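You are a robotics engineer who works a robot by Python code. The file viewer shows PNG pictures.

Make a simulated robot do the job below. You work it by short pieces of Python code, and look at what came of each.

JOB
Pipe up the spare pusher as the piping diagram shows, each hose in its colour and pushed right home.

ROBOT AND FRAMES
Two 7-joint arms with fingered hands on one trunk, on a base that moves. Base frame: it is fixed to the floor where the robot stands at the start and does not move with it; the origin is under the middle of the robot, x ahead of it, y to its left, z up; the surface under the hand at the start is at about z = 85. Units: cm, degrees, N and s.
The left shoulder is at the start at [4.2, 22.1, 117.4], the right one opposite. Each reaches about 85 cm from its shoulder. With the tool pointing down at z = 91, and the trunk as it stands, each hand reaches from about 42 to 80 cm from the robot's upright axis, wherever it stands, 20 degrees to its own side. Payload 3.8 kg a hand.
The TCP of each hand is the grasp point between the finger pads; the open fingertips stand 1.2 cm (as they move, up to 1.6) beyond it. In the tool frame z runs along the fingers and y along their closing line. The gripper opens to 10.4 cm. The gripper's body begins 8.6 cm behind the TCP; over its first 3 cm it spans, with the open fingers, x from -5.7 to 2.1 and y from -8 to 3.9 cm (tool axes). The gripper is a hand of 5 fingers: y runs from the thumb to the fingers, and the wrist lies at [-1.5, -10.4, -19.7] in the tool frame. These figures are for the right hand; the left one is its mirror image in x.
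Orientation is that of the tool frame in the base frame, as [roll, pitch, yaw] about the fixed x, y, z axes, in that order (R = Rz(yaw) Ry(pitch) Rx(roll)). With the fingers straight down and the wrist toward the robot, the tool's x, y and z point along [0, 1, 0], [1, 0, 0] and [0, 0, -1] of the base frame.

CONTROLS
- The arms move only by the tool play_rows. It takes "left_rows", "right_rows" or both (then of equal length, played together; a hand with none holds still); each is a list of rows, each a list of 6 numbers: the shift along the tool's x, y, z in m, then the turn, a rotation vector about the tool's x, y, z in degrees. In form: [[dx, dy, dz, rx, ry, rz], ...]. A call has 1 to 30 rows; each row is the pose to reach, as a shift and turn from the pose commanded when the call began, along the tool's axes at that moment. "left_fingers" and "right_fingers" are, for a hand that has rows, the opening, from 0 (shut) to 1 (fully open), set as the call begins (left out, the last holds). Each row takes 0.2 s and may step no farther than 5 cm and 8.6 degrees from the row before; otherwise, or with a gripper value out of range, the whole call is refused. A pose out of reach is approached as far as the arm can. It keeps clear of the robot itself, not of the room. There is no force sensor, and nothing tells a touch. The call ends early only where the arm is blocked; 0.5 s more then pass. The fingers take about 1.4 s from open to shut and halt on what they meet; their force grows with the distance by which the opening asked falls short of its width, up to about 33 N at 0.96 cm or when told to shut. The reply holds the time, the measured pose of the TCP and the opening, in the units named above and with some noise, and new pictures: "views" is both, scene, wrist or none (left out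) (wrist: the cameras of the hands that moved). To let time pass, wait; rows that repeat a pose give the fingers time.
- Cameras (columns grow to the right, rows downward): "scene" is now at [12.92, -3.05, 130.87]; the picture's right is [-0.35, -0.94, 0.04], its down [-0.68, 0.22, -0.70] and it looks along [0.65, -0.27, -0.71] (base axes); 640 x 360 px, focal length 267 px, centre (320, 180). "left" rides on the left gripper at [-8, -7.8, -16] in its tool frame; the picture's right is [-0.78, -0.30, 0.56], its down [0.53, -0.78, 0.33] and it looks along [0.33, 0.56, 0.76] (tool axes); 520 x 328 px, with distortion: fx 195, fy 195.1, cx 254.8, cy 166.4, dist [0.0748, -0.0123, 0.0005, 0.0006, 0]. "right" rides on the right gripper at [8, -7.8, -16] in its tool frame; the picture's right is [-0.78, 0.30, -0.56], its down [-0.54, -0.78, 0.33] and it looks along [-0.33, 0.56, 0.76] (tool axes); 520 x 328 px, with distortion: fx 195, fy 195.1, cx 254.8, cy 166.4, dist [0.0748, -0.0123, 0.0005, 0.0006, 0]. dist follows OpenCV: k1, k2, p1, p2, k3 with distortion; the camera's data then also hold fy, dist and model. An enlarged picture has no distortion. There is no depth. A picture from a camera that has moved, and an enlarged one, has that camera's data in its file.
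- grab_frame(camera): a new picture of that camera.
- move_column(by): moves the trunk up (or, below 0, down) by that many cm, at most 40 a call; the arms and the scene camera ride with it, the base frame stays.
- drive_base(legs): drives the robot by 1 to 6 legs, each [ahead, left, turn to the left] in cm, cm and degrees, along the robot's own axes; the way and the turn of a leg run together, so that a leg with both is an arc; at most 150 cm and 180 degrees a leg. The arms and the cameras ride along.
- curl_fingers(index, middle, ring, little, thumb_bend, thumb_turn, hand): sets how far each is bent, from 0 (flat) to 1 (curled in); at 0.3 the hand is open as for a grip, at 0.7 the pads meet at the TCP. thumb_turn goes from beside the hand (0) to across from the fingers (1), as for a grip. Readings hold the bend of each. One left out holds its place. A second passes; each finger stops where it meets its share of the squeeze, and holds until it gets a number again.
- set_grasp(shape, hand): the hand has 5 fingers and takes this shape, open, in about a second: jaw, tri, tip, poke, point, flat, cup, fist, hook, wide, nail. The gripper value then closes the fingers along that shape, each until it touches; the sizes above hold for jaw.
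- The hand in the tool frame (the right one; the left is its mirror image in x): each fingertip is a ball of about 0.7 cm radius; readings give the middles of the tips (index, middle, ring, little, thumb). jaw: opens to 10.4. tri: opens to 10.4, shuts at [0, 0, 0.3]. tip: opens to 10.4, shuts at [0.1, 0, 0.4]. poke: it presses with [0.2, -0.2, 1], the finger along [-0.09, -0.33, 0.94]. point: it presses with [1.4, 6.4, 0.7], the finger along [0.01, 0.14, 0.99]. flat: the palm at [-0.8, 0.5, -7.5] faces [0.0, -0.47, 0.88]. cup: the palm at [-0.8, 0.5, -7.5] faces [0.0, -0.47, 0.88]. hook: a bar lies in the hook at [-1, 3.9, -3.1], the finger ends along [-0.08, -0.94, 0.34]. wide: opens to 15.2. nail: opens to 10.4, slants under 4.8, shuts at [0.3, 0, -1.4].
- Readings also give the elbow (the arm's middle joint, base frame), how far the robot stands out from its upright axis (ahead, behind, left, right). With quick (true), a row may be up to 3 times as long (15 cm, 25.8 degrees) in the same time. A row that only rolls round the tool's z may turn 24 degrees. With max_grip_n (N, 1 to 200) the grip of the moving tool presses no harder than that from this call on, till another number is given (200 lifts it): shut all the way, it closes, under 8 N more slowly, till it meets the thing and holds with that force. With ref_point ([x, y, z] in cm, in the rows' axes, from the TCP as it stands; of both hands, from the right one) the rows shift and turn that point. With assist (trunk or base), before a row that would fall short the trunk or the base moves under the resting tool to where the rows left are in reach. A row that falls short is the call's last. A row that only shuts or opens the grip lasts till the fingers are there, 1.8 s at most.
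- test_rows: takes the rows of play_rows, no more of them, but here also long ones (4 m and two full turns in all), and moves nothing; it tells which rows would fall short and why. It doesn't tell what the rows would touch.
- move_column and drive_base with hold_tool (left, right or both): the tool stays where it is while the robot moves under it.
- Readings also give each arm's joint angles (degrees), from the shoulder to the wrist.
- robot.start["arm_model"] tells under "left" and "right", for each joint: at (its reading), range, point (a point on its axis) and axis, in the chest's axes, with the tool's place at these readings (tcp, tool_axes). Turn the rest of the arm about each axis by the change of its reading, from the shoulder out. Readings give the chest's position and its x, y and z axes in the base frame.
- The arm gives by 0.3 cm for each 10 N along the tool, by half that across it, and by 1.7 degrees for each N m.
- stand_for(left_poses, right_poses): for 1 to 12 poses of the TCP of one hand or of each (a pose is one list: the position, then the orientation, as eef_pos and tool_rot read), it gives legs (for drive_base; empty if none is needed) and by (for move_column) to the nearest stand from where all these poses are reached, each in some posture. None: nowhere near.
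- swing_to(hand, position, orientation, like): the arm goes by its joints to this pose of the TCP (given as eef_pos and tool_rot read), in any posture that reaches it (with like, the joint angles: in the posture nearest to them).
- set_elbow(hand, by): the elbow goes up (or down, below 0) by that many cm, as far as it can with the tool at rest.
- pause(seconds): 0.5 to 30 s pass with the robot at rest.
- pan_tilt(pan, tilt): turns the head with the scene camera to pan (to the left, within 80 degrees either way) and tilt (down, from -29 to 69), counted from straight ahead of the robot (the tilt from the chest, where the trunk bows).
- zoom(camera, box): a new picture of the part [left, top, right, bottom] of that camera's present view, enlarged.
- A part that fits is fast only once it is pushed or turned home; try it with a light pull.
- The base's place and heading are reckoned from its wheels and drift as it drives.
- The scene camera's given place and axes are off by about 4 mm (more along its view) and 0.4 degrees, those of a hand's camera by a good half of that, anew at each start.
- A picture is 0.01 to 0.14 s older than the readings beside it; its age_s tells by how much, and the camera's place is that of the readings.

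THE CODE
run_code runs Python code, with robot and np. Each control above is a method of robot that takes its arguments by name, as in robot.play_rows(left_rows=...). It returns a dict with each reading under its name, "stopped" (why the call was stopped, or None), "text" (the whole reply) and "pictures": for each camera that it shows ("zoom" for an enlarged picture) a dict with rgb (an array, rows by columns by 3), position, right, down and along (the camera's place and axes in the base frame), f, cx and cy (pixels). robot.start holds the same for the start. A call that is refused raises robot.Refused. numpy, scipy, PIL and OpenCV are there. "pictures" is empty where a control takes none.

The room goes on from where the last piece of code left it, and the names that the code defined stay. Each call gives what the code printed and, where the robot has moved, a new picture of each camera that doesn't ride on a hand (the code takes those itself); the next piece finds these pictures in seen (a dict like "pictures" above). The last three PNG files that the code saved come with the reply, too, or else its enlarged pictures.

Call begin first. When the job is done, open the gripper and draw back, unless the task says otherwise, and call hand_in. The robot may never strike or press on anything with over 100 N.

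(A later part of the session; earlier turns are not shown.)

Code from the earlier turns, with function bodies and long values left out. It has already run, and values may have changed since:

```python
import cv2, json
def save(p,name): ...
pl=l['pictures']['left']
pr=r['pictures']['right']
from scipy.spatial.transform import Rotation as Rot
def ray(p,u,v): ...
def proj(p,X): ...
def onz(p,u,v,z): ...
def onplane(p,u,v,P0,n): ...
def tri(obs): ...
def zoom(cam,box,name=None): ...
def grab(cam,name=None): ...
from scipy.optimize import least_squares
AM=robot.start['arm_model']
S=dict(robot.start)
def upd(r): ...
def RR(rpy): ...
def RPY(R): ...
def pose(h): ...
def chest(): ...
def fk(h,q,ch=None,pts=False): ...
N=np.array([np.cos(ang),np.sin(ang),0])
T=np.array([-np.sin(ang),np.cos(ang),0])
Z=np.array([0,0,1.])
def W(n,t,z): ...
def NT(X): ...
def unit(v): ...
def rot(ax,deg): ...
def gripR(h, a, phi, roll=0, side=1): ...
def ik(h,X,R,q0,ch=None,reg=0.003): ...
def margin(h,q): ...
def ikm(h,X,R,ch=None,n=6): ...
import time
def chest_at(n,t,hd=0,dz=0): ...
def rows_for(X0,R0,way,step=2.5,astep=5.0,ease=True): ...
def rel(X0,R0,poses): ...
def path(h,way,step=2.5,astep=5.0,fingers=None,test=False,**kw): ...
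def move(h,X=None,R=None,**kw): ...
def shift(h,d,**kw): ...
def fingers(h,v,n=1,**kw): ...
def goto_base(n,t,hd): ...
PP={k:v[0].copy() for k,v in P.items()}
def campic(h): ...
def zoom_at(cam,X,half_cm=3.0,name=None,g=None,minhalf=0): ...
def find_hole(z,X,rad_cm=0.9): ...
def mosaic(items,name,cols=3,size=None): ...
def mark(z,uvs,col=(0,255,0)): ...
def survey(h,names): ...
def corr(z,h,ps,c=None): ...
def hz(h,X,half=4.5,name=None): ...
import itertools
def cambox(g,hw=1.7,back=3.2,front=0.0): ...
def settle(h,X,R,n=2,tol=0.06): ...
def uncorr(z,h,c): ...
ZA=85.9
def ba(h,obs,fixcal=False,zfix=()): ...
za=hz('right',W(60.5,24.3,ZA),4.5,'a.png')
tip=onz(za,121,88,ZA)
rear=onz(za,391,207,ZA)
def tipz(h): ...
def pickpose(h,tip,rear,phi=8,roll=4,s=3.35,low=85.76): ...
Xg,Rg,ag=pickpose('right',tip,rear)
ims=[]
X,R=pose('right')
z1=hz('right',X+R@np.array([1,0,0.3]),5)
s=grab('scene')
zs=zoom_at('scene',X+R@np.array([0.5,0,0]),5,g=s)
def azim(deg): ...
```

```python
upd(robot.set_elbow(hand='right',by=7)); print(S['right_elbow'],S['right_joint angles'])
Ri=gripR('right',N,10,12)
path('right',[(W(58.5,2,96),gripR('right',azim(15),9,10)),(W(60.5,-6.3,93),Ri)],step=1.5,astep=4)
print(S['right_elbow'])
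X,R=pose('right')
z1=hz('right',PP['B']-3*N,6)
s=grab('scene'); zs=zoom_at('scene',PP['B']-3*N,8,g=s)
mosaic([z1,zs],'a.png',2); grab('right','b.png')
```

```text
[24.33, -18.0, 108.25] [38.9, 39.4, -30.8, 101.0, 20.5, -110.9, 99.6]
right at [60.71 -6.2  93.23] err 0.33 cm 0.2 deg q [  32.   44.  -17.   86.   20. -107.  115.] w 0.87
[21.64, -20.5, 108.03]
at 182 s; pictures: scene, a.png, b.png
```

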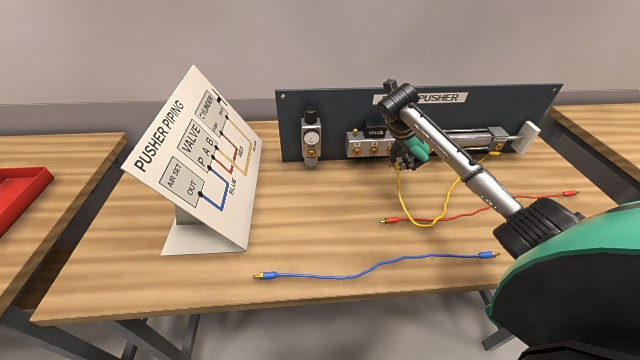

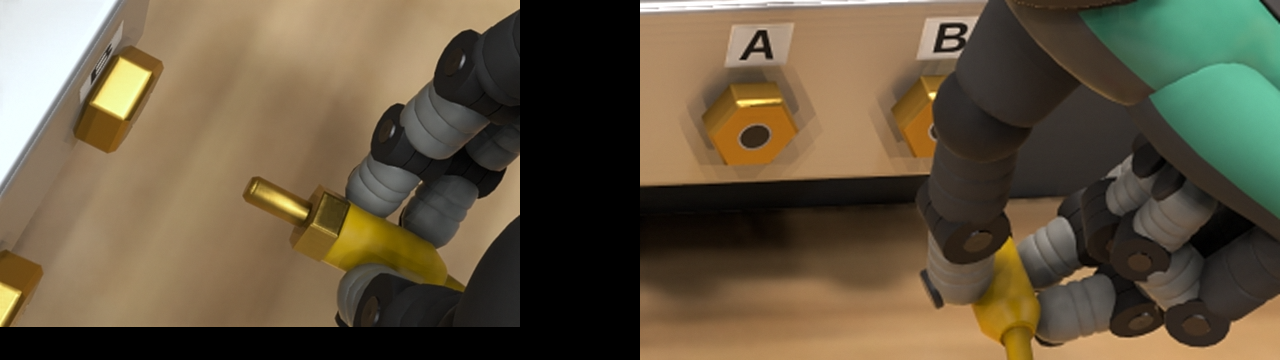

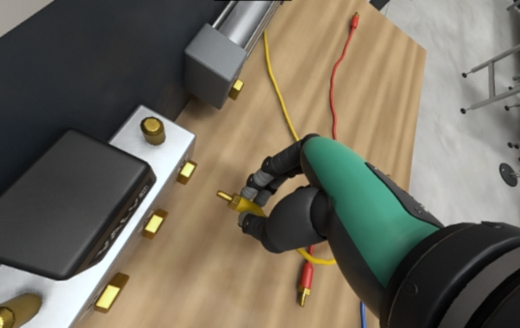

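```python
def camtool(h):
    sx=1 if h=='right' else -1
    p=pr if h=='right' else pl; X0=np.array(robot.start[h+'_eef_pos']); R0=RR(robot.start[h+'_tool_rot'])
    return np.array([8*sx,-7.8,-16.]),R0.T@p['right'],R0.T@p['down'],R0.T@p['along']
def armpts(h,q):
    X,R,J=fk(h,q,pts=True); sx=1 if h=='right' else -1
    c=camtool(h)[0]
    pts=[(X+R@np.array([-1.5*sx,0,-3]),5.5),(X+R@np.array([-1.5*sx,-2,-8]),5.5),(X+R@np.array([-1.5*sx,-6,-14]),5),(X+R@c,2.5),(J[5],6)]
    pts+=[(J[3]+(J[5]-J[3])*s,4) for s in(.3,.55,.8)]+[(J[3],7.5),((J[1]+J[3])/2,6)]
    return X,R,pts
def clear_env(p,r):
    n,t,z=NT(p); d=[]
    d.append(np.hypot(max(29.5-n,0),max(z-85.1,0))-r if z>85.1 else -1)
    d.append(np.linalg.norm([max(66.5-n,0),max(t-25.3,-53.5-t,0),max(z-108.8,0)])-r)
    # card
    a=np.array([32.5,85.1]);b=np.array([47,111.2]);s=np.clip((np.array([t,z])-a)@(b-a)/((b-a)@(b-a)),0,1)
    dd=np.linalg.norm(np.array([t,z])-a-s*(b-a))
    if t>32.5+(z-85.1)*14.5/26.1 and z<111 and t<55: dd=0
    d.append(np.hypot(max(41.5-n,0),dd)-r)
    return min(d)
def observer(h,tgt,q0,want_el=15,want_az=25,seeds=6,lat=None):
    o='left' if h=='right' else 'right'
    _,_,opts=armpts(o,S[o+'_joint angles']); c,cr,cd,ca=camtool(h); lim=np.array(AM[h]['range']); sx=1 if h=='right' else -1
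    def ev(q):
        X,R,pts=armpts(h,q); C=X+R@c; d=R.T@(tgt-C); dist=np.linalg.norm(d)
        u=(d@cr)/max(d@ca,1); v=(d@cd)/max(d@ca,1); w=NT(C-tgt)
        el=np.degrees(np.arctan2(w[2],abs(w[1]))); az=np.degrees(np.arctan2(-w[0],abs(w[1])))
        ce=np.array([clear_env(p,r) for p,r in pts]); co=np.array([min(np.linalg.norm(p-p2)-r-r2 for p2,r2 in opts) for p,r in pts])
        return X,R,dist,u,v,el,az,ce,co,w
    def f(q):
        X,R,dist,u,v,el,az,ce,co,w=ev(q); uu=-u*sx
        return np.r_[(dist-28)/10,(el-want_el)/8,(az-want_az)/12,max(0.25-uu,0)*20,max(uu-0.95,0)*20,max(abs(v)-0.55,0)*20,np.maximum(4-ce,0),np.maximum(6-co,0),max(w[1]*sx+10,0),
           np.maximum(lim[:,0]+12-q,0)*.3,np.maximum(q-lim[:,1]+12,0)*.3,max(22-q[3],0)*.3,(q-q0)*0.006]
    rng=np.random.default_rng(1); res=[]
    for i in range(seeds):
        s=least_squares(f,np.clip(q0+rng.normal(0,20,7)*(i>0),lim[:,0]+5,lim[:,1]-5),max_nfev=40); res.append((s.cost,s.x))
    res.sort(key=lambda a:a[0])
    for cst,q in res[:3]:
        X,R,dist,u,v,el,az,ce,co,w=ev(q); print(round(cst,2),q.round(0),'tcp',NT(X),'dist %.0f u %.2f v %.2f el %.0f az %.0f'%(dist,u,v,el,az),'clear',ce.min().round(1),co.min().round(1),'z',NT(R[:,2]),'y',NT(R[:,1]))
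    q=res[0][1]; X,R=fk(h,q); return q,X,R
t0=time.time()
qo,Xo,Ro=observer('left',PP['B'],np.array([55,10,-30,55,20,-40,40.]),seeds=4); print(time.time()-t0, S['left_joint angles'],NT(pose('left')[0]))
```

```text
1.39 [ 33. -11. -43.  57.  36.  -8.  87.] tcp [59.29 15.99 95.8 ] dist 42 u 0.25 v 0.43 el 20 az 29 clear 3.7 14.1 z [ 0.5  -0.86  0.05] y [ 0.81  0.45 -0.38]
2.28 [ 62.  -1. -88.  55.  42.   0.  13.] tcp [57.98 15.29 91.68] dist 38 u 0.27 v -0.35 el 13 az 46 clear 3.6 13.3 z [ 0.53 -0.33 -0.78] y [ 0.54 -0.58  0.61]
8.78 [  71.    1.  -34.   22.  -47. -103.  -13.] tcp [ 39.55  74.9  109.  ] dist 68 u 0.95 v -0.55 el 10 az 17 clear 3.6 42.1 z [-0.84  0.54  0.04] y [ 0.49  0.8  -0.35]
2.666088342666626 [64.4, 102.4, -25.7, 121.3, 99.4, -83.9, 25.6] [ 18.75  68.02 126.82]
at 182 s; pictures: none, as the robot has not moved
```

```python
upd(robot.set_grasp(shape='fist',hand='left'))
Xo2=Xo-6*N-2*T+1*Z
way=[(W(30,45,120),Rot.from_rotvec(Rot.from_matrix(Ro@pose('left')[1].T).as_rotvec()*0.4).as_matrix()@pose('left')[1]),(W(42,20,108),Ro),(Xo2,Ro)]
def simpath(h,way,verbose=True):
    o='left' if h=='right' else 'right'; _,_,opts=armpts(o,S[o+'_joint angles'])
    q=np.array(S[h+'_joint angles']); X0,R0=pose(h); m=[99,99]
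    for X,R in rows_for(X0,R0,way,6,12):
        q,e=ik(h,X,R,q,reg=0.01); _,_,pts=armpts(h,q)
        ce=[clear_env(p,r) for p,r in pts]; co=min(np.linalg.norm(p-p2)-r-r2 for p,r in pts for p2,r2 in opts)
        if verbose: print(NT(X),q.round(0),'e %.1f env %.1f(%d) other %.1f'%(e,min(ce),np.argmin(ce),co))
simpath('left',way)
print(path('left',way,test=True))
```

```text
[ 20.97  63.42 125.46] [ 63.  98. -25. 125.  99. -83.  38.] e 0.0 env 27.2(0) other 57.7
[ 23.23  58.82 124.09] [ 62.  92. -25. 129.  98. -81.  49.] e 0.0 env 22.7(0) other 56.0
[ 25.49  54.21 122.73] [ 62.  86. -27. 132.  95. -79.  61.] e 0.0 env 18.3(0) other 52.9
[ 27.74  49.61 121.36] [ 61.  80. -30. 135.  89. -76.  73.] e 0.0 env 14.3(0) other 48.7
[ 30.  45. 120.] [ 60.  72. -33. 138.  82. -74.  85.] e 0.0 env 10.9(0) other 43.9
[ 32.    40.83 118.  ] [ 55.  67. -37. 140.  72. -67.  96.] e 0.0 env 8.3(0) other 39.2
[ 34.    36.67 116.  ] [ 49.  60. -41. 141.  59. -62. 107.] e 0.0 env 7.4(0) other 34.6
[ 36.   32.5 114. ] [ 43.  51. -45. 139.  43. -58. 117.] e 0.0 env 8.1(0) other 29.9
[ 38.    28.33 112.  ] [ 35.  41. -49. 136.  28. -53. 125.] e 0.0 env 9.5(0) other 25.4
[ 40.    24.17 110.  ] [ 27.  31. -51. 129.  13. -47. 130.] e 0.0 env 10.5(1) other 21.0
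[ 42.  20. 108.] [ 19.  19. -52. 121.   0. -38. 135.] e 0.0 env 12.0(1) other 16.8
[ 45.76  18.   104.27] [ 21.  13. -53. 108.  -2. -31. 134.] e 0.0 env 11.1(1) other 14.6
[ 49.53  15.99 100.54] [ 23.   5. -54.  93.  -4. -24. 134.] e 0.0 env 8.4(0) other 13.6
[53.29 13.99 96.8 ] [ 26.  -3. -53.  76.  -7. -15. 134.] e 0.0 env 4.7(0) other 12.8
every row is in reach
left fingertips at the last pose, as now bent (base frame): [[53.2, 4.2, 97.3], [52.5, 4.2, 95.9], [51.5, 4.4, 94.7], [51.1, 4.3, 93.5], [57.1, 1.8, 97.9]]
at 185 s; pictures: scene
```

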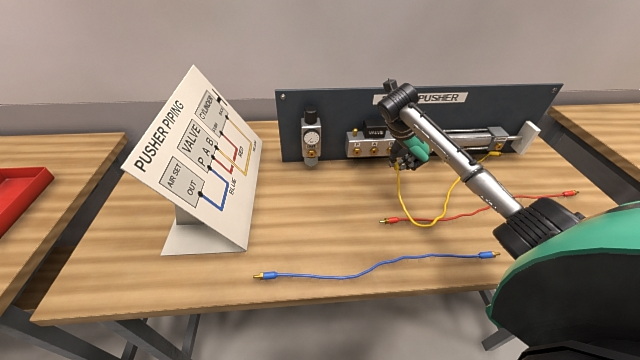

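```python
path('left',way[:2],step=3,astep=6); print(NT(S['left_elbow']))
def clr(h):
    _,_,pts=armpts(h,S[h+'_joint angles']); return np.array([clear_env(p,r) for p,r in pts]).round(1)
print(clr('left'))
if clr('left').min()>6:
    move('left',Xo2,Ro,step=2); print(NT(S['left_elbow']),clr('left'))
gl=grab('left','b.png')
zl=hz('left',PP['B']-3*N,6,'a.png')
```

```text
left at [ 41.87  20.01 108.09] err 0.16 cm 0.4 deg q [ 21.  20. -54. 121.  -1. -38. 138.] w 9.62
[-0.45 52.48 99.64]
[14.  12.1 13.6 17.2 16.1 24.7 22.2 20.4 25.7 37.3]
left at [53.33 13.97 96.7 ] err 0.11 cm 0.2 deg q [ 27.  -2. -54.  76. -11. -15. 140.] w 9.62
[ 6.54 42.83 99.66] [ 4.6  5.1  6.8 13.4  7.2 16.6 11.9  9.5 20.  35. ]
at 192 s; pictures: scene, b.png, a.png
```

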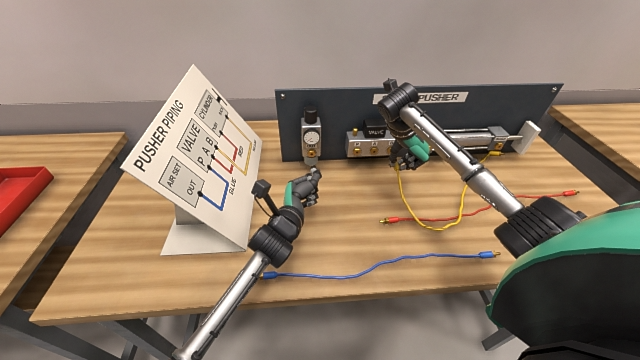

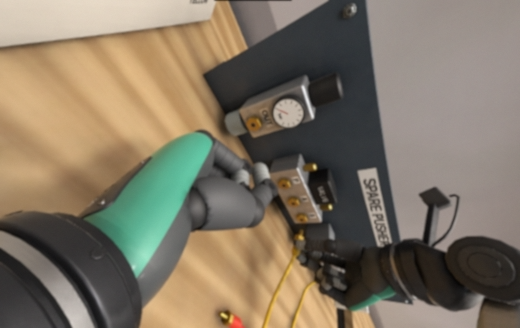

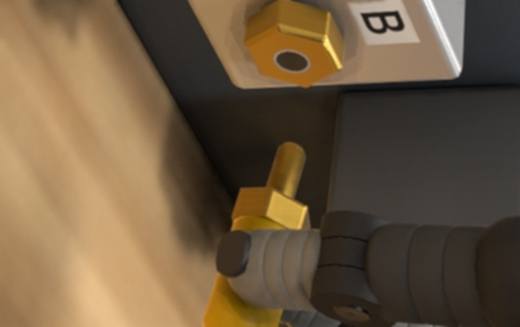

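```python
def local(z,X,uv):
    # shift the camera so that X projects on uv
    o,d=ray(z,*uv); v=X-o; e=v-d*(v@d); z=dict(z); z['position']=z['position']+e; return z,e
def big(z,k=2,grid=True):
    im=cv2.resize(z['rgb'] if isinstance(z,dict) else z,None,fx=k,fy=k,interpolation=cv2.INTER_CUBIC); return im
def plug_overlay(z,tip,a,im=None,k=1,col=(0,255,0)):
    im=big(z,k) if im is None else im
    a=unit(a); w=unit(np.cross(a,tip-z['position'])); b=np.cross(a,w)
    def pt(X): 
        p=proj(z,X)*k; return (int(round(p[0]*16-8)),int(round(p[1]*16-8)))
    prof=[(0,.24),(.1,.33),(1.45,.33),None,(2.25,.74),(4.55,.74),(5.1,.37)]
    for sg in(1,-1):
        for p,q in zip(prof[:-1],prof[1:]):
            if p and q: cv2.line(im,pt(tip-a*p[0]+sg*w*p[1]),pt(tip-a*q[0]+sg*w*q[1]),col,1,cv2.LINE_AA,4)
    for s_,r_ in((0,.24),(5.1,.3)):
        cs_=[pt(tip-a*s_+r_*(w*np.cos(t)+b*np.sin(t))) for t in np.linspace(0,2*np.pi,17)]
        for p,q in zip(cs_[:-1],cs_[1:]): cv2.line(im,p,q,col,1,cv2.LINE_AA,4)
    return im
def views(h,port,ctr=None,half=(5.5,6.5)):
    o='left' if h=='right' else 'right'
    X,R=pose(h); ctr=(X+PP[port])/2-0.7*N if ctr is None else ctr
    zo=hz(o,PP[port],3); c=find_hole(zo,PP[port],1.3)
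    e=np.zeros(3)
    if c is not None: _,e=local(zo,PP[port],c); OFF[o]=e
    else: print('no hole found')
    z1=hz(h,ctr,half[0]); z2=hz(o,ctr,half[1]); z2['position']=z2['position']+OFF[o]
    print('observer offset',NT(OFF[o]))
    return z1,z2
OFF={'left':np.zeros(3),'right':np.zeros(3)}
X,R=pose('right')
z1,z2=views('right','B',X+R@np.array([1.0,0,.3]),(4,5.5))
mosaic([big(z1)],'a.png',1); mosaic([big(z2)],'b.png',1)
```

```text
observer offset [ 0.02  0.15 -0.32]
at 192 s; pictures: a.png, b.png
```

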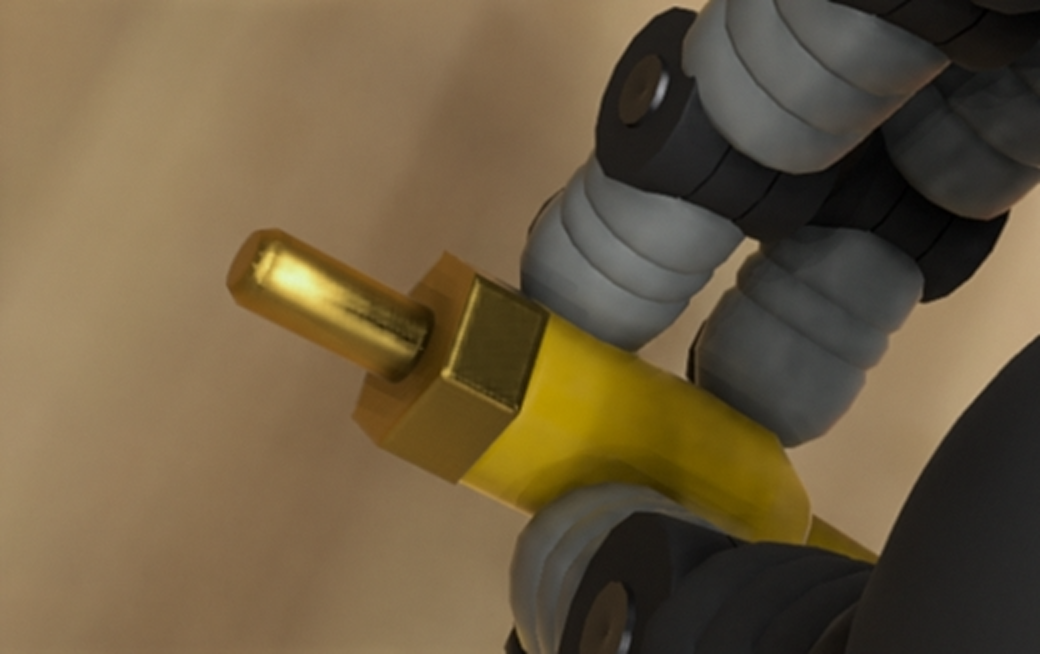

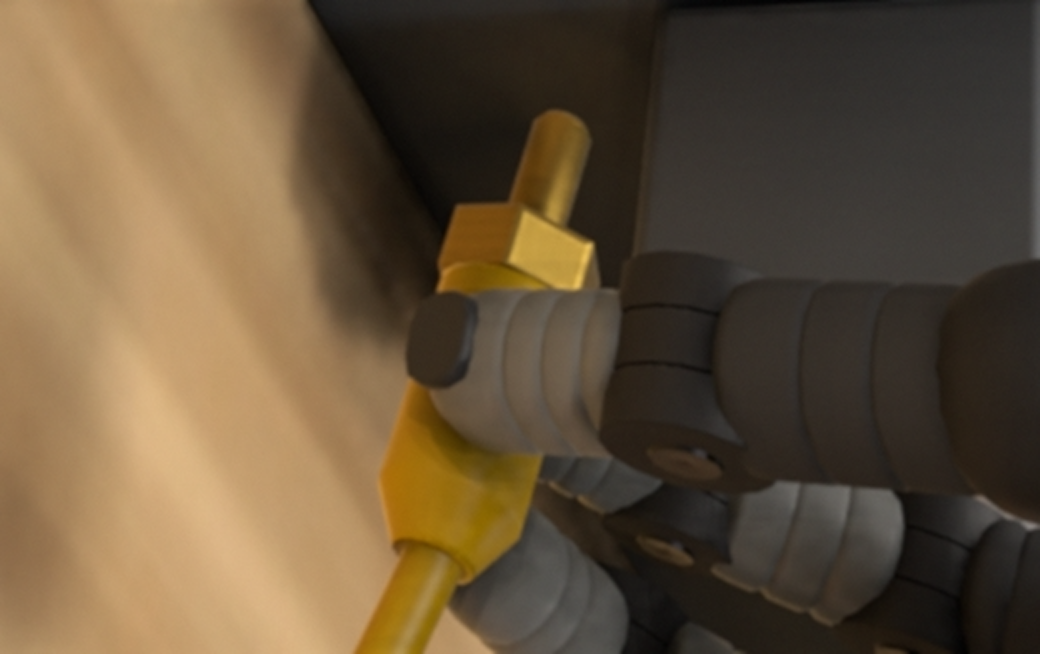

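```python
def fitplug(pts,edges=(),init=None,k=2):
    tip0,a0=init
    e1=unit(np.cross(a0,[0.1,0.2,1]));e2=np.cross(a0,e1)
    def un(x): return tip0+x[:3],unit(a0+x[3]*e1+x[4]*e2)
    def f(x):
        tip,a=un(x); r=[]
        for z,uv,s_ in pts:
            o,d=ray(z,uv[0]/k,uv[1]/k); v=tip-a*s_-o; r+=list(v-d*(v@d))
        for z,uv,rad in edges:
            o,d=ray(z,uv[0]/k,uv[1]/k); r.append(abs((tip-o)@unit(np.cross(a,d)))-rad)
        return np.array(r)
    s=least_squares(f,np.zeros(5)); tip,a=un(s.x); print('res max',np.abs(s.fun).max().round(3)); return tip,a
def report(h,port,tip,a):
    X,R=pose(h); an=NT(a)
    print('tip-port (n,t,z)',NT(tip-PP[port]),'yaw %.1f pitch %.1f'%(np.degrees(np.arctan2(an[1],an[0])),np.degrees(np.arcsin(an[2]))),'| in tool',R.T@(tip-X),R.T@a)
    HELD[h]=(R.T@(tip-X),R.T@a)
HELD={}
tip,a=fitplug([(z1,(246,263),0),(z1,(402,344),1.45),(z2,(563,128),0),(z2,(432,562),5.1)],[(z1,(650,364),.74),(z1,(760,425),.74),(z1,(490,497),.74),(z2,(395,425),.74),(z2,(538,470),.74)],init=(X+R@np.array([3.3,0,.6]),N))
report('right','B',tip,a)
mosaic([plug_overlay(z1,tip,a,k=2),plug_overlay(z2,tip,a,k=2)],'a.png',2,0.7)
for k in('OUT','P','A','B','PUSH'): print(k,NT(PP[k]))
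```

```text
res max 0.067
tip-port (n,t,z) [-2.95  0.6   0.56] yaw 0.9 pitch 9.8 | in tool [ 3.27 -0.32  0.8 ] [ 1.   -0.05  0.01]
OUT [67.17 16.62 92.35]
P [67.12  3.57 92.41]
A [67.03 -1.42 92.51]
B [67.02 -6.38 92.53]
PUSH [ 67.1  -17.38  92.42]
at 192 s; pictures: a.png
```

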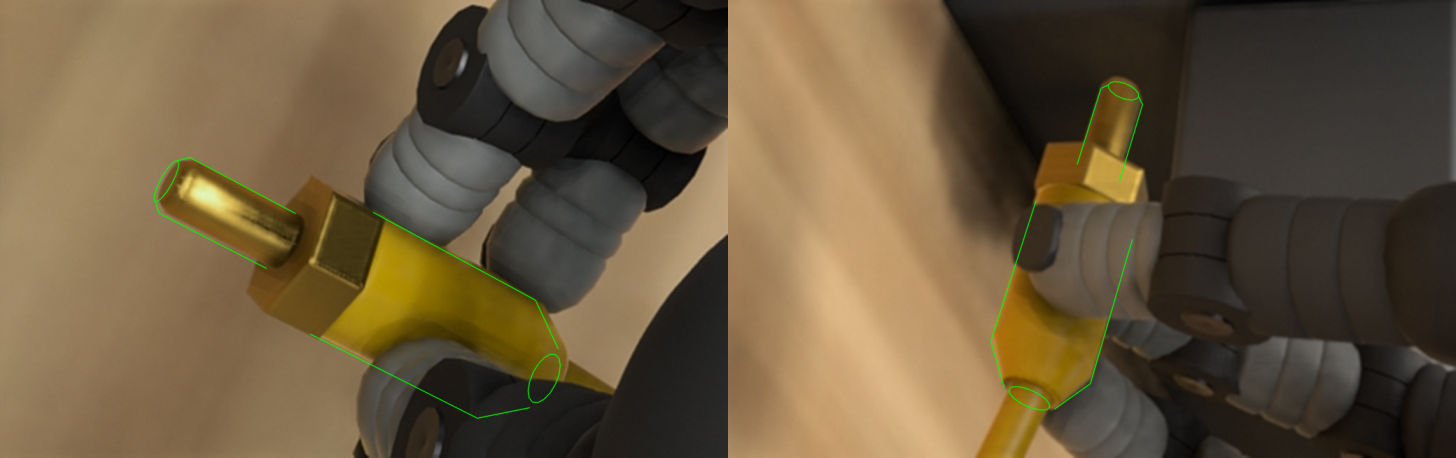

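```python
def balls(z,h,im,k=2,idx=(0,1,4)):
    X,R=pose(h)
    for i in idx:
        P_=X+R@np.array(S[h+'_fingertips'][i]); p=proj(z,P_)*k; r_=0.72*z['f']/((P_-z['position'])@z['along'])*k
        cv2.circle(im,(int(p[0]),int(p[1])),int(r_),(0,255,255),1,cv2.LINE_AA); cv2.drawMarker(im,(int(p[0]),int(p[1])),(0,255,255),cv2.MARKER_CROSS,10,1)
    return im
mosaic([balls(z1,'right',plug_overlay(z1,tip,a,k=2)),balls(z2,'right',plug_overlay(z2,tip,a,k=2))],'a.png',2,0.7)
print(S['right_fingertips'],S['right_eef_pos'])
for i in range(3):
    r=robot.grab_frame(camera='right'); print(r.get('right_eef_pos'),r['pictures']['right']['position'])
print(r['text'])
```

```text
[[0.8, 0.87, 0.4], [-0.92, 0.99, 0.4], [-2.53, -0.39, -6.59], [-3.64, -0.56, -7.1], [-0.1, -1.45, 0.29]] [56.81, -22.26, 93.23]
None [ 62.74 -19.76 111.66]
None [ 62.74 -19.76 111.66]
None [ 62.74 -19.76 111.66]
taken
at 192 s; pictures: a.png
```

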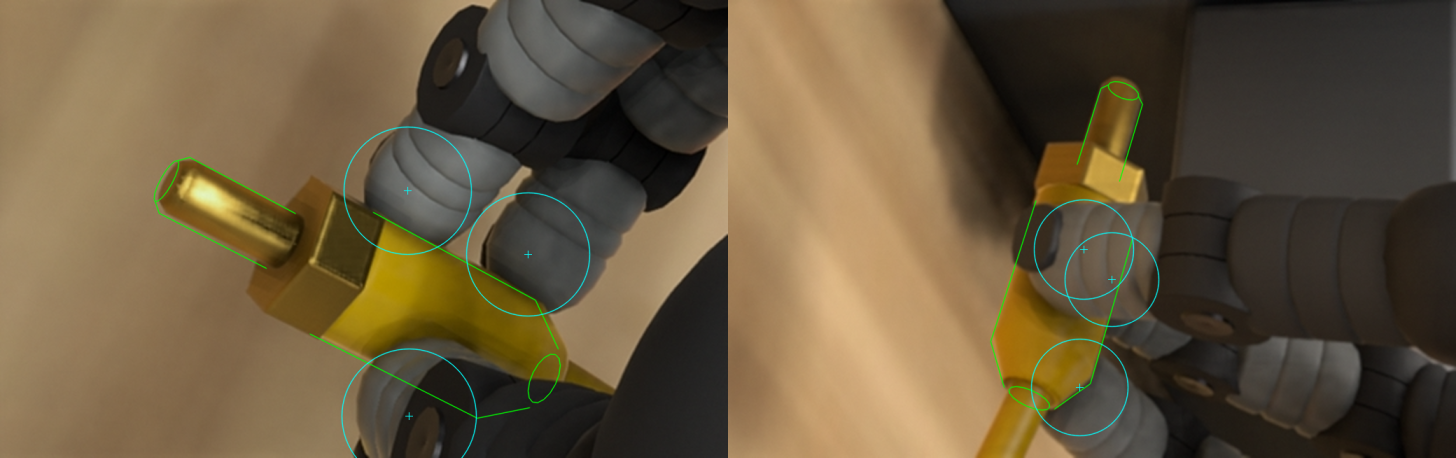

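```python
zg=ims[2]; Xg_,Rg_=zg['pose']
mosaic([plug_overlay(zg,Xg_+Rg_@HELD['right'][0],Rg_@HELD['right'][1],k=2)],'a.png',1)
t_=onz(zg,107/0.8*1,94/0.8,ZA) 
print(Rg_.T@(onz(zg,(911-832)/.8,90/.8,ZA)-Xg_))
```

```text
[ 3.31 -0.28  0.89]
at 192 s; pictures: a.png
```

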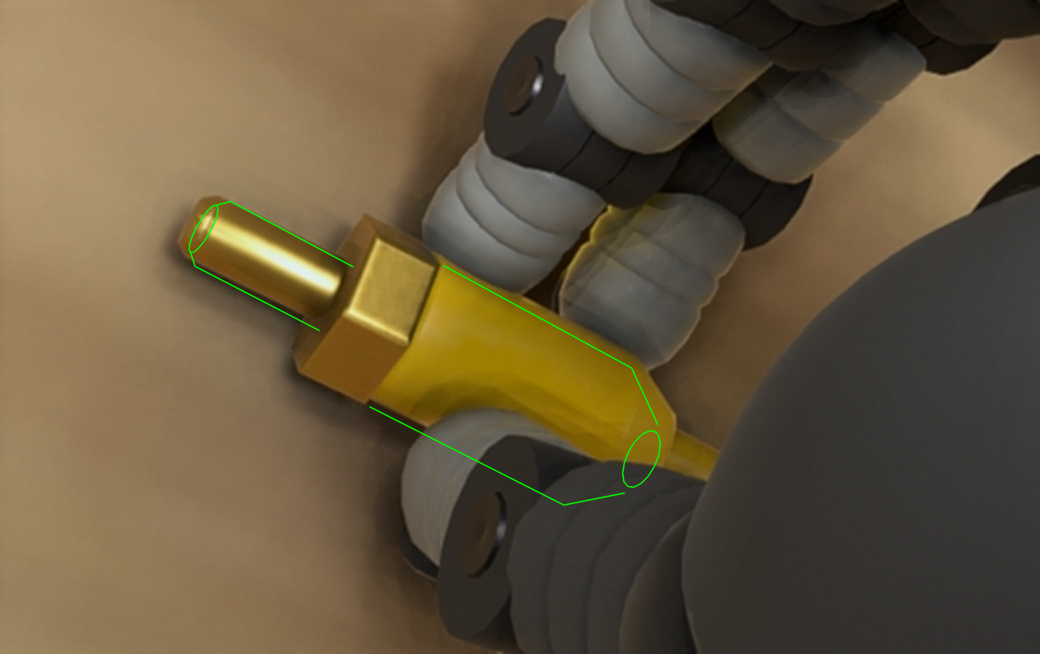

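```python
gr=grab('right'); C=gr['position']
zl=hz('left',C-2*Z+1*N,10); zl['position']=zl['position']+OFF['left']
s=grab('scene'); zs=zoom_at('scene',C-1*Z,9,g=s)
def drawbox(z,g,hw,back,front,k=2):
    im=big(z,k); B=cambox(g,hw,back,front)
    for i,j in itertools.combinations(range(8),2):
        if bin(i^j).count('1')==1:
            p=proj(z,B[i])*k;q=proj(z,B[j])*k; cv2.line(im,(int(p[0]),int(p[1])),(int(q[0]),int(q[1])),(0,255,0),1,cv2.LINE_AA)
    for t_ in np.arange(-20,20,2.):
        p=proj(z,W(72.85,t_,108.75))*k; cv2.drawMarker(im,(int(p[0]),int(p[1])),(255,0,0),cv2.MARKER_CROSS,8,1)
    return im
mosaic([drawbox(zl,gr,1.2,1.4,0.2)],'a.png',1);mosaic([drawbox(zs,gr,1.2,1.4,0.2)],'b.png',1)
```

```text
at 192 s; pictures: a.png, b.png
```

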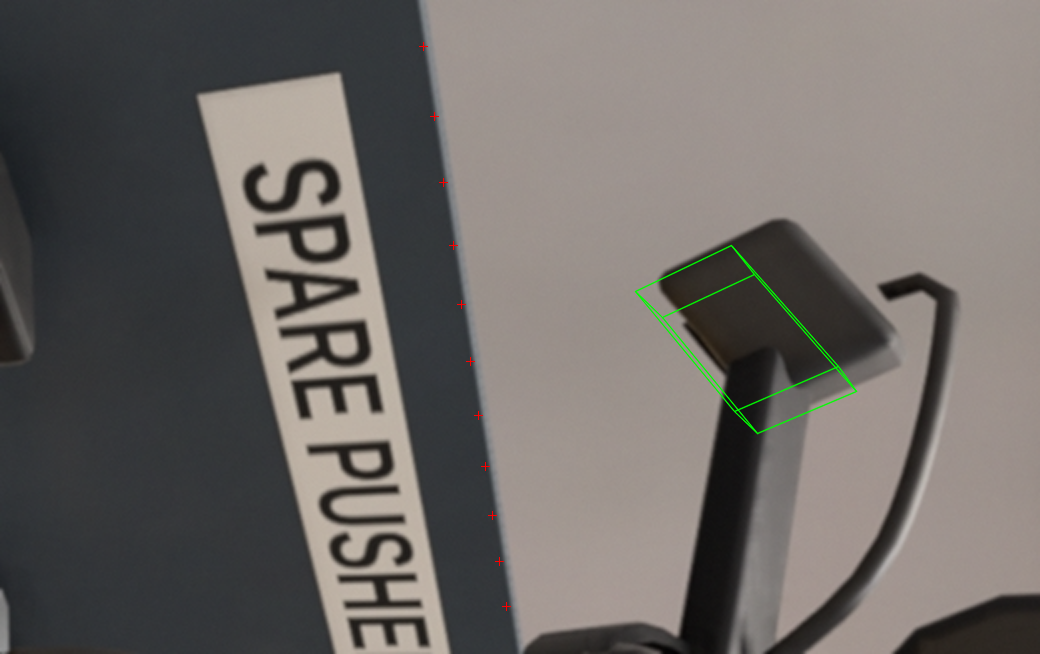

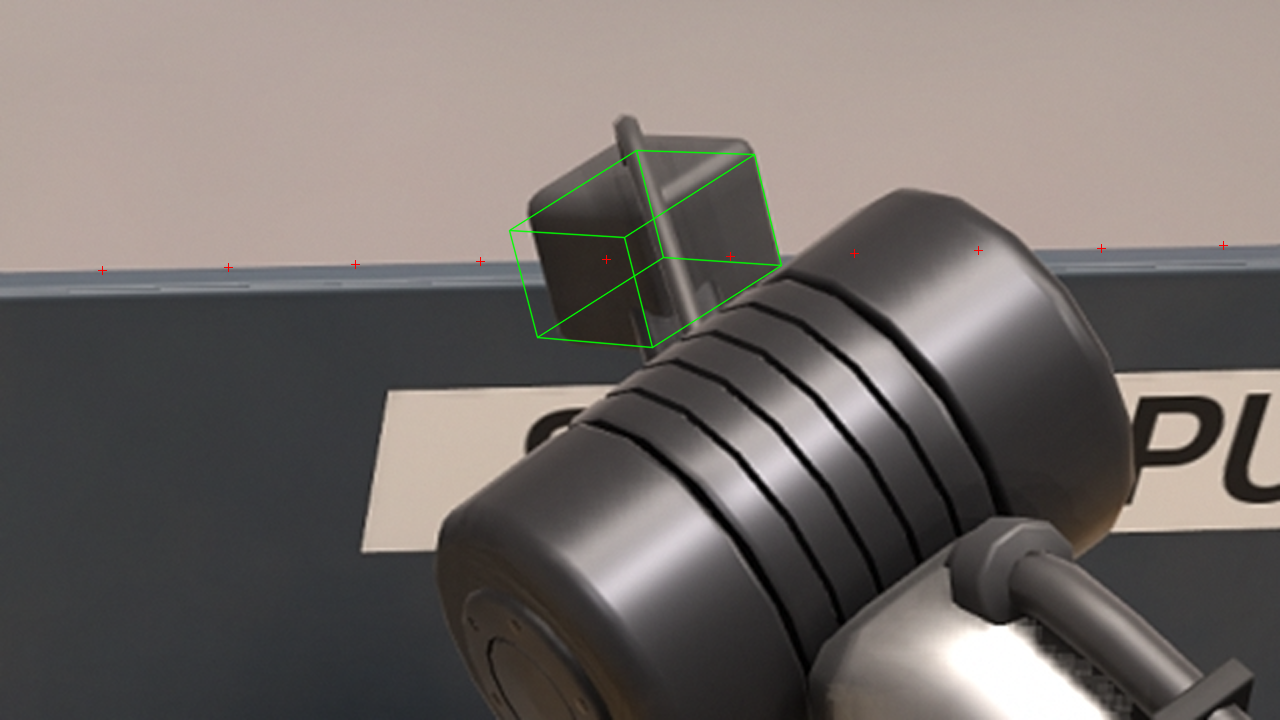

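```python
def align_pose(h,port,gap,droll=0,pitch=0):
    X,R=pose(h); tt,ta=HELD[h]; a=R@ta; tgt=rot(-T,pitch)@N
    ax=np.cross(a,tgt); Rn=rot(N,droll)@(rot(ax,np.degrees(np.arcsin(np.linalg.norm(ax)))) if np.linalg.norm(ax)>1e-6 else np.eye(3))@R
    return PP[port]-gap*N-Rn@tt,Rn
def cam_clear(h,X,R):
    c,cr,cd,ca=camtool(h); B=np.array([NT(X+R@(c+a*1.2*cr+b*1.2*cd+d*ca)) for a,b,d in itertools.product((-1,1),(-1,1),(-2.4,0))])
    return 'cam max n %.1f min z %.1f'%(B[:,0].max(),B[:,2].min())
Xa,Ra=align_pose('right','B',0.7,droll=7)
print(cam_clear('right',Xa+2.2*N,Ra)); print(path('right',[(Xa,Ra),(Xa+2.5*N,Ra)],test=True)[:200])
Xb,_=align_pose('right','B',1.8,droll=7)
path('right',[(Xb,Ra),(Xa,Ra)],step=0.7,astep=3)
settle('right',Xa,Ra,n=1)
def check(h,port,half=(4.2,5.5),name='a.png',ov=True):
    global z1,z2
    X,R=pose(h); tip=X+R@HELD[h][0]; a=R@HELD[h][1]
    z1,z2=views(h,port,tip-1.7*a,half)
    i1=plug_overlay(z1,tip,a,k=2) if ov else big(z1); i2=plug_overlay(z2,tip,a,k=2) if ov else big(z2)
    for z,im in((z1,i1),(z2,i2)):
        for s_ in(0,.5,1,1.5):
            p=proj(z,PP[port]-s_*N)*2; cv2.drawMarker(im,(int(p[0]),int(p[1])),(255,0,0),cv2.MARKER_CROSS,8,1)
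    mosaic([i1],'a.png',1); mosaic([i2],'b.png',1)
    report(h,port,tip,a)
check('right','B')
```

```text
cam max n 75.8 min z 110.2
every row is in reach
right fingertips at the last pose, as now bent (base frame): [[61.7, -25.0, 92.4], [60.1, -24.6, 92.4], [58.3, -25.0, 99.4], [57.1, -24.7, 100.0], [61.5, -22.7, 93.2]]
right at [62.97 -6.78 92.98] err 0.22 cm 0.2 deg q [  44.   40.  -18.   66.   25. -108.  105.] w 0.9
settled [62.93 -6.84 93.19] [-0.09 -0.05 -0.01] 0.43
observer offset [-0.01  0.11 -0.3 ]
tip-port (n,t,z) [-0.79 -0.05  0.01] yaw -0.0 pitch 0.2 | in tool [ 3.27 -0.32  0.8 ] [ 1.   -0.05  0.01]
at 195 s; pictures: scene, a.png, b.png
```

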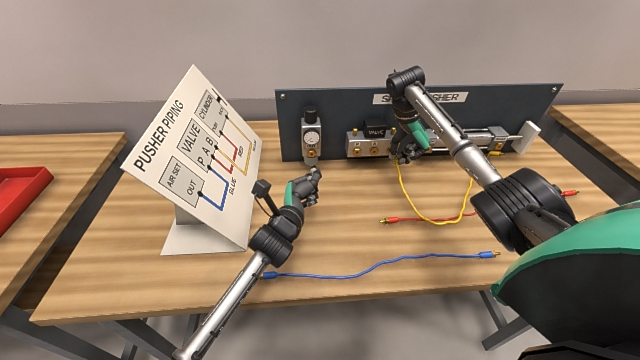

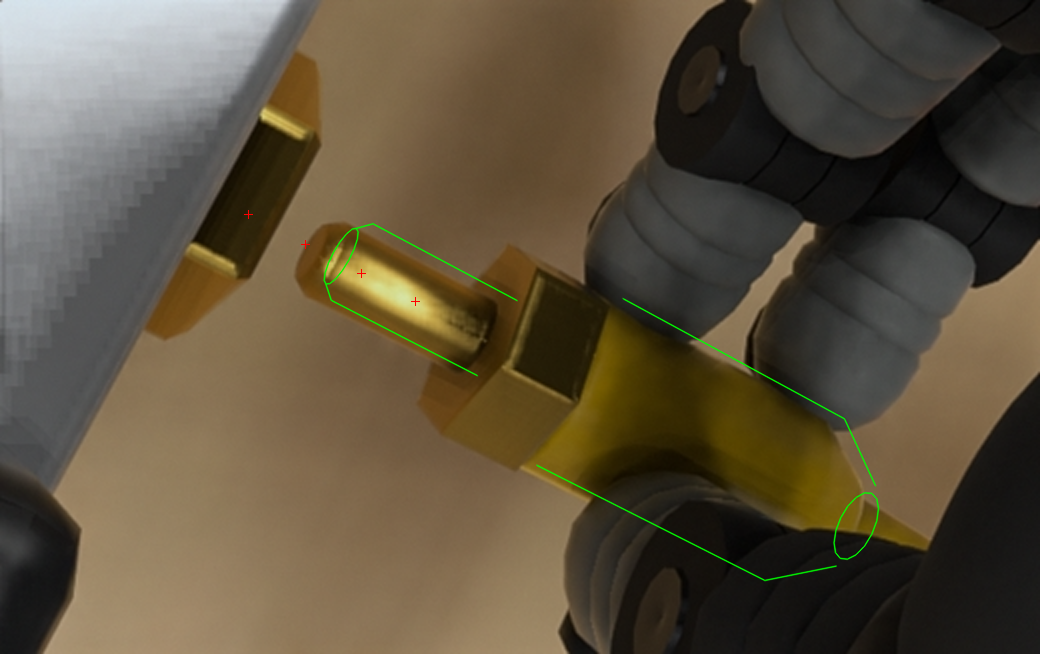

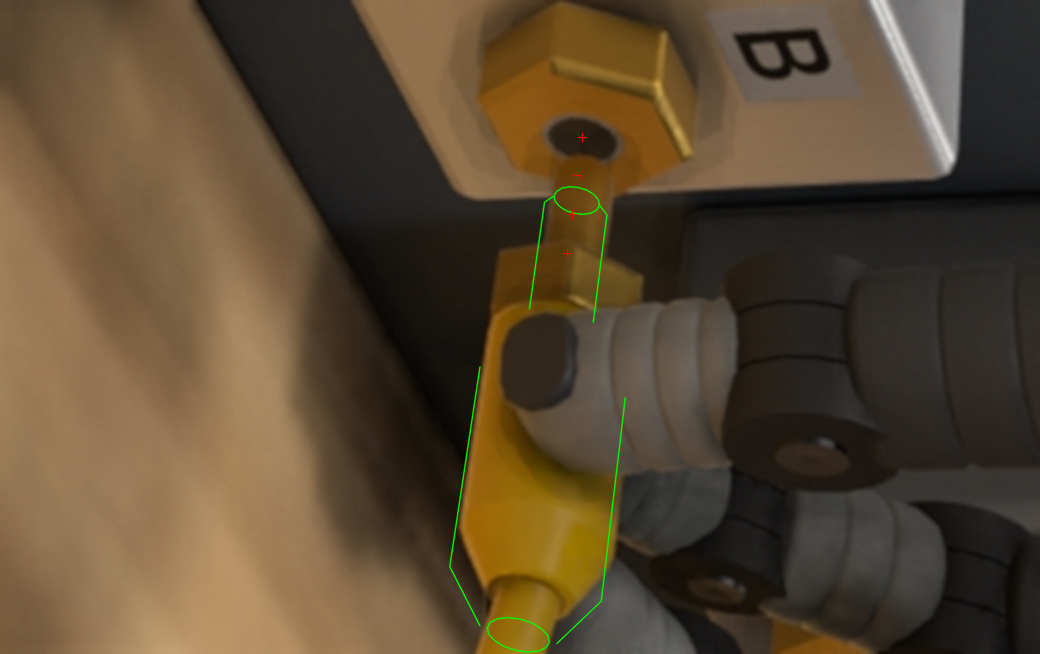

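```python
z1c,e=local(z1,PP['B'],(240/2,199/2)); print('own offset',NT(e))
X,R=pose('right')
tip,a=fitplug([(z1c,(313,253),0),(z1c,(467,333),1.45),(z2,(584,168),0),(z2,(525,592),5.1)],[(z1c,(700,350),.74),(z1c,(790,403),.74),(z1c,(550,484),.74),(z2,(470,470),.74),(z2,(622,530),.74)],init=(X+R@HELD['right'][0],N))
report('right','B',tip,a)
def nudge(h,d,n=2,hold=1,**kw):
    X,R=pose(h); v=R.T@np.array(d,float)/100
    rows=[[float(x) for x in v*(i+1)/n]+[0,0,0] for i in range(n)]; rows+= [rows[-1]]*hold
    r=upd(robot.play_rows(**{h+'_rows':rows},**kw)); print('nudged',NT(d),'moved',NT(pose(h)[0]-X),'w',S[h+'_gripper_width'],S[h+'_fingertips'][0],S[h+'_fingertips'][1],S[h+'_fingertips'][4]); return r
d=NT(PP['B']-tip); print(d)
if abs(d[1])<0.3 and abs(d[2])<0.3:
    nudge('right',W(0,d[1],d[2]),1)
    nudge('right',W(d[0]+0.45,0,0),5)
check('right','B',ov=False)
```

```text
own offset [-0.11  0.08  0.02]
res max 0.089
tip-port (n,t,z) [-0.57  0.12  0.17] yaw -0.5 pitch 0.2 | in tool [ 3.49 -0.54  0.7 ] [ 1.   -0.04  0.01]
[ 0.57 -0.12 -0.17]
nudged [ 0.   -0.12 -0.17] moved [-0.08 -0.   -0.09] w 0.91 [0.94, 0.96, 0.36] [-0.92, 0.99, 0.4] [-0.02, -1.54, 0.27]
nudged [ 1.02 -0.    0.  ] moved [ 1.12 -0.11 -0.05] w 0.91 [0.94, 0.96, 0.36] [-0.9, 1.05, 0.35] [-0.14, -1.51, 0.28]
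observer offset [-0.21 -0.01 -0.38]
tip-port (n,t,z) [0.47 0.01 0.02] yaw -0.4 pitch 0.1 | in tool [ 3.49 -0.54  0.7 ] [ 1.   -0.04  0.01]
at 197 s; pictures: scene, a.png, b.png
```

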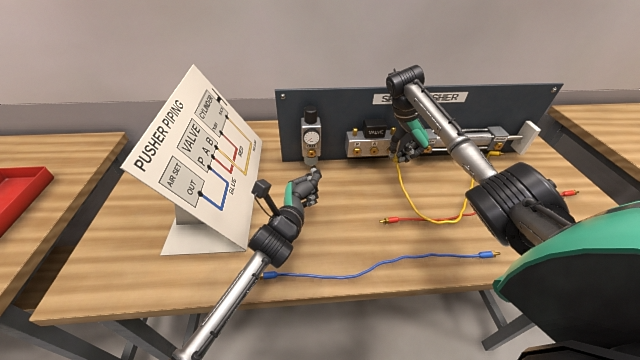

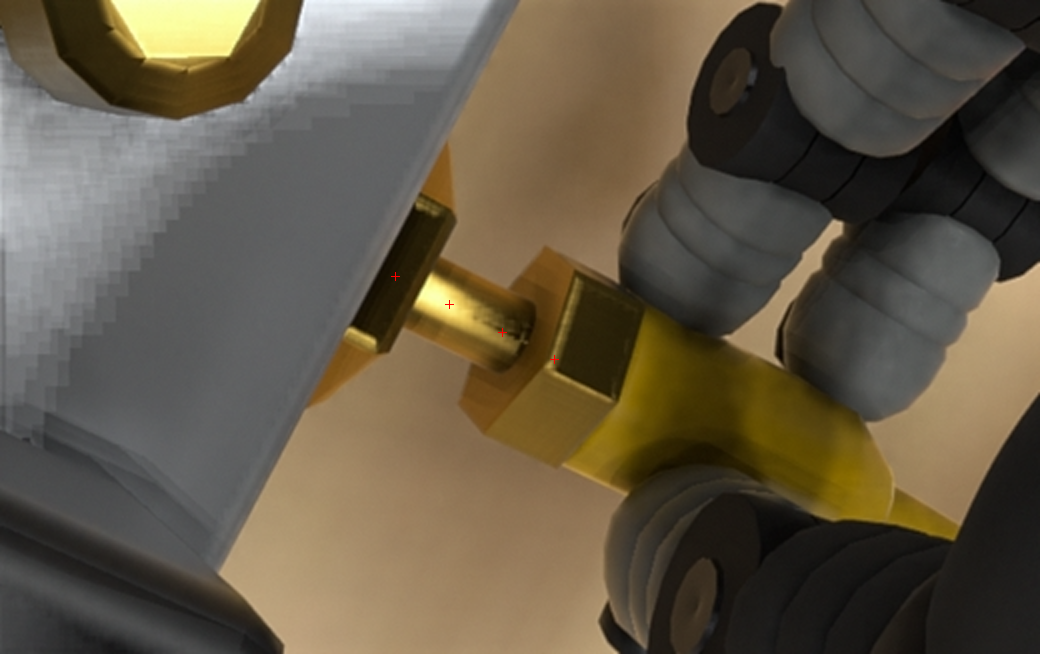

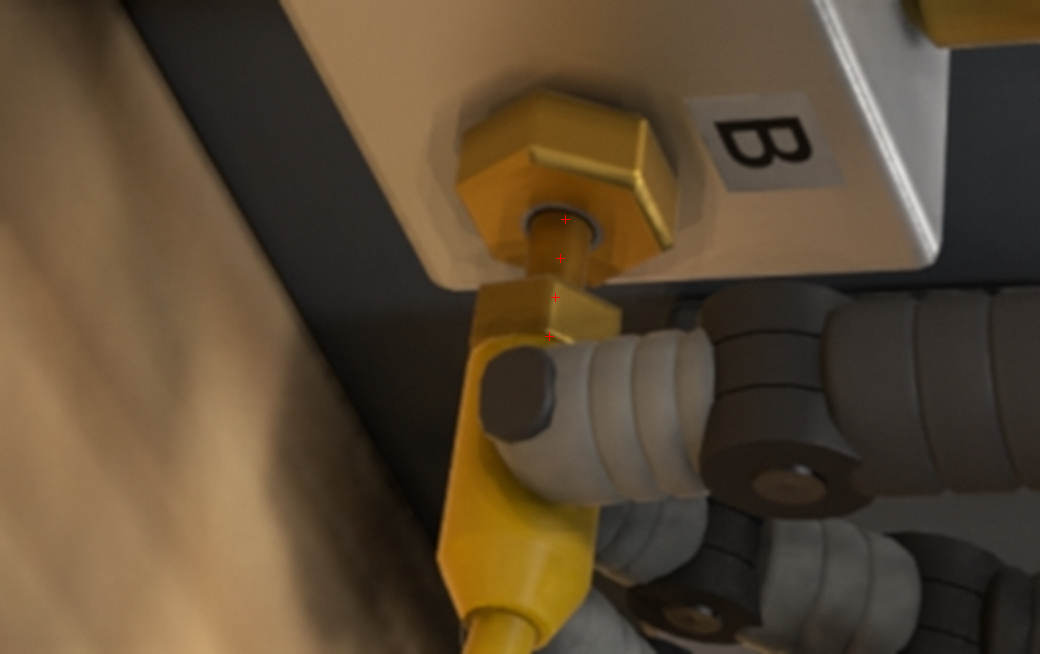

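```python
def look2(h,port,half=(4.2,5.5)):
    o='left' if h=='right' else 'right'
    ctr=PP[port]-1.3*N
    a=hz(h,ctr,half[0]); b=hz(o,ctr,half[1]); b['position']=b['position']+OFF[o]
    return [a,b]
ims=[]
nudge('right',0.55*N,3); ims+=look2('right','B')
nudge('right',0.55*N,3); ims+=look2('right','B')
print(NT(pose('right')[0]))
mosaic(ims,'a.png',2,1.3)
```

```text
nudged [0.55 0.   0.  ] moved [ 0.51 -0.08 -0.05] w 0.86 [0.79, 0.92, 0.39] [-0.79, 1.06, 0.35] [-0.04, -1.42, 0.26]
nudged [0.55 0.   0.  ] moved [ 0.2  -0.06  0.18] w 0.8 [0.79, 0.92, 0.39] [-0.79, 1.06, 0.35] [-0.04, -1.42, 0.26]
[64.68 -7.09 93.18]
at 199 s; pictures: scene, a.png
```

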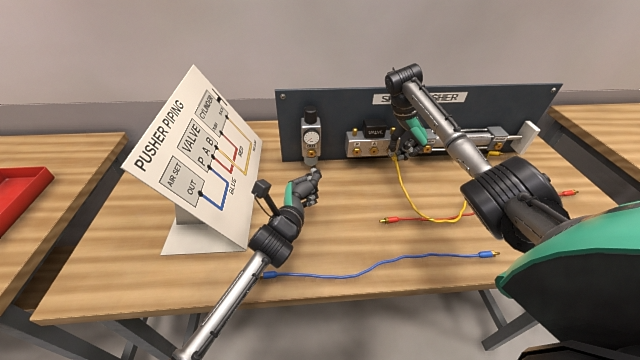

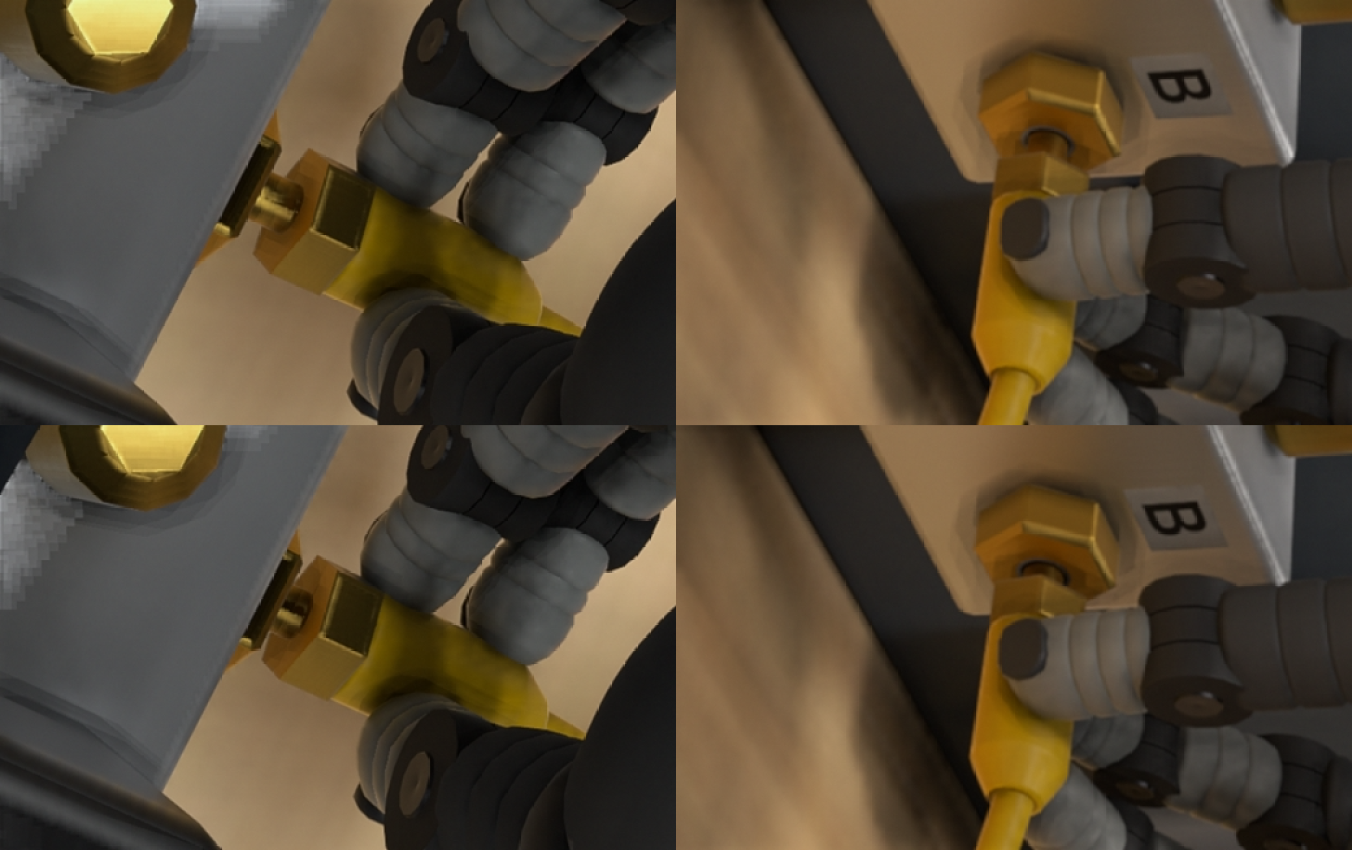

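```python
ims=[]
nudge('right',0.4*N,3,hold=2); ims+=look2('right','B')
print(NT(pose('right')[0]),S['right_tool_rot'],RPY(Ra),S['right_joint angles'])
mosaic(ims,'a.png',2,1.3)
```

```text
nudged [0.4 0.  0. ] moved [0.7  0.02 0.48] w 0.73 [0.83, 0.52, 0.28] [-0.9, 0.66, 0.35] [-0.04, -0.79, 0.07]
[65.38 -7.07 93.66] [-160.7, 0.0, -18.4] [-161.29    0.28  -18.3 ] [51.4, 37.5, -20.1, 55.6, 22.4, -104.4, 101.9]
at 200 s; pictures: scene, a.png
```

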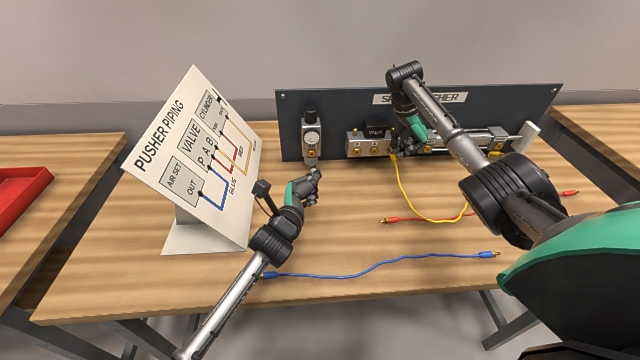

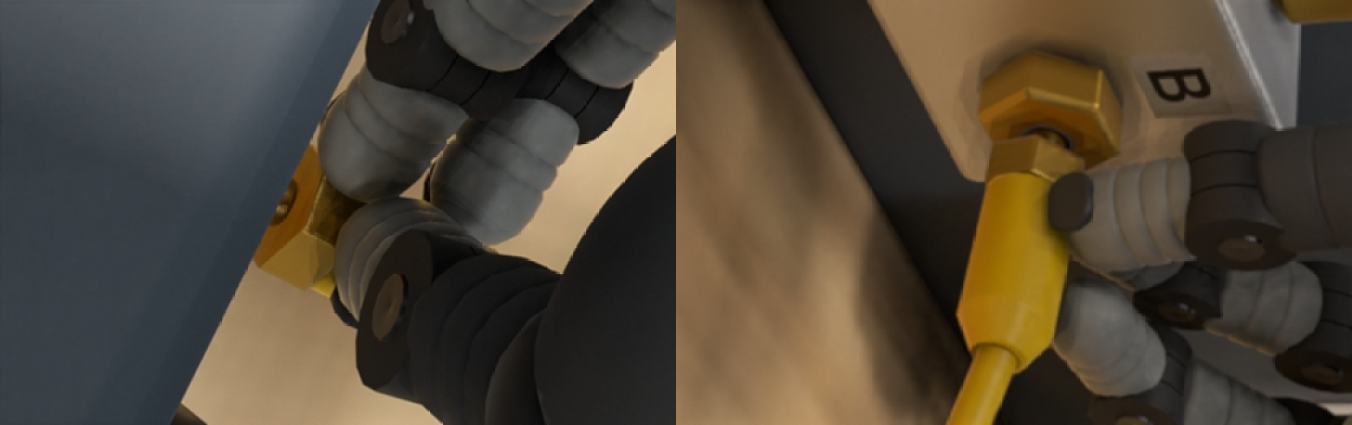

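```python
ims=[]
fingers('right',0.27,n=2); print(NT(pose('right')[0])); ims+=look2('right','B')
mosaic(ims,'a.png',2,1.3)
```

```text
w 2.79 [[0.89, 2.09, 0.33], [-0.85, 2.13, 0.44], [-2.53, -0.71, -5.62], [-3.57, -0.79, -6.19], [0.08, -2.27, 0.27]]
[65.43 -6.96 93.28]
at 202 s; pictures: scene, a.png
```

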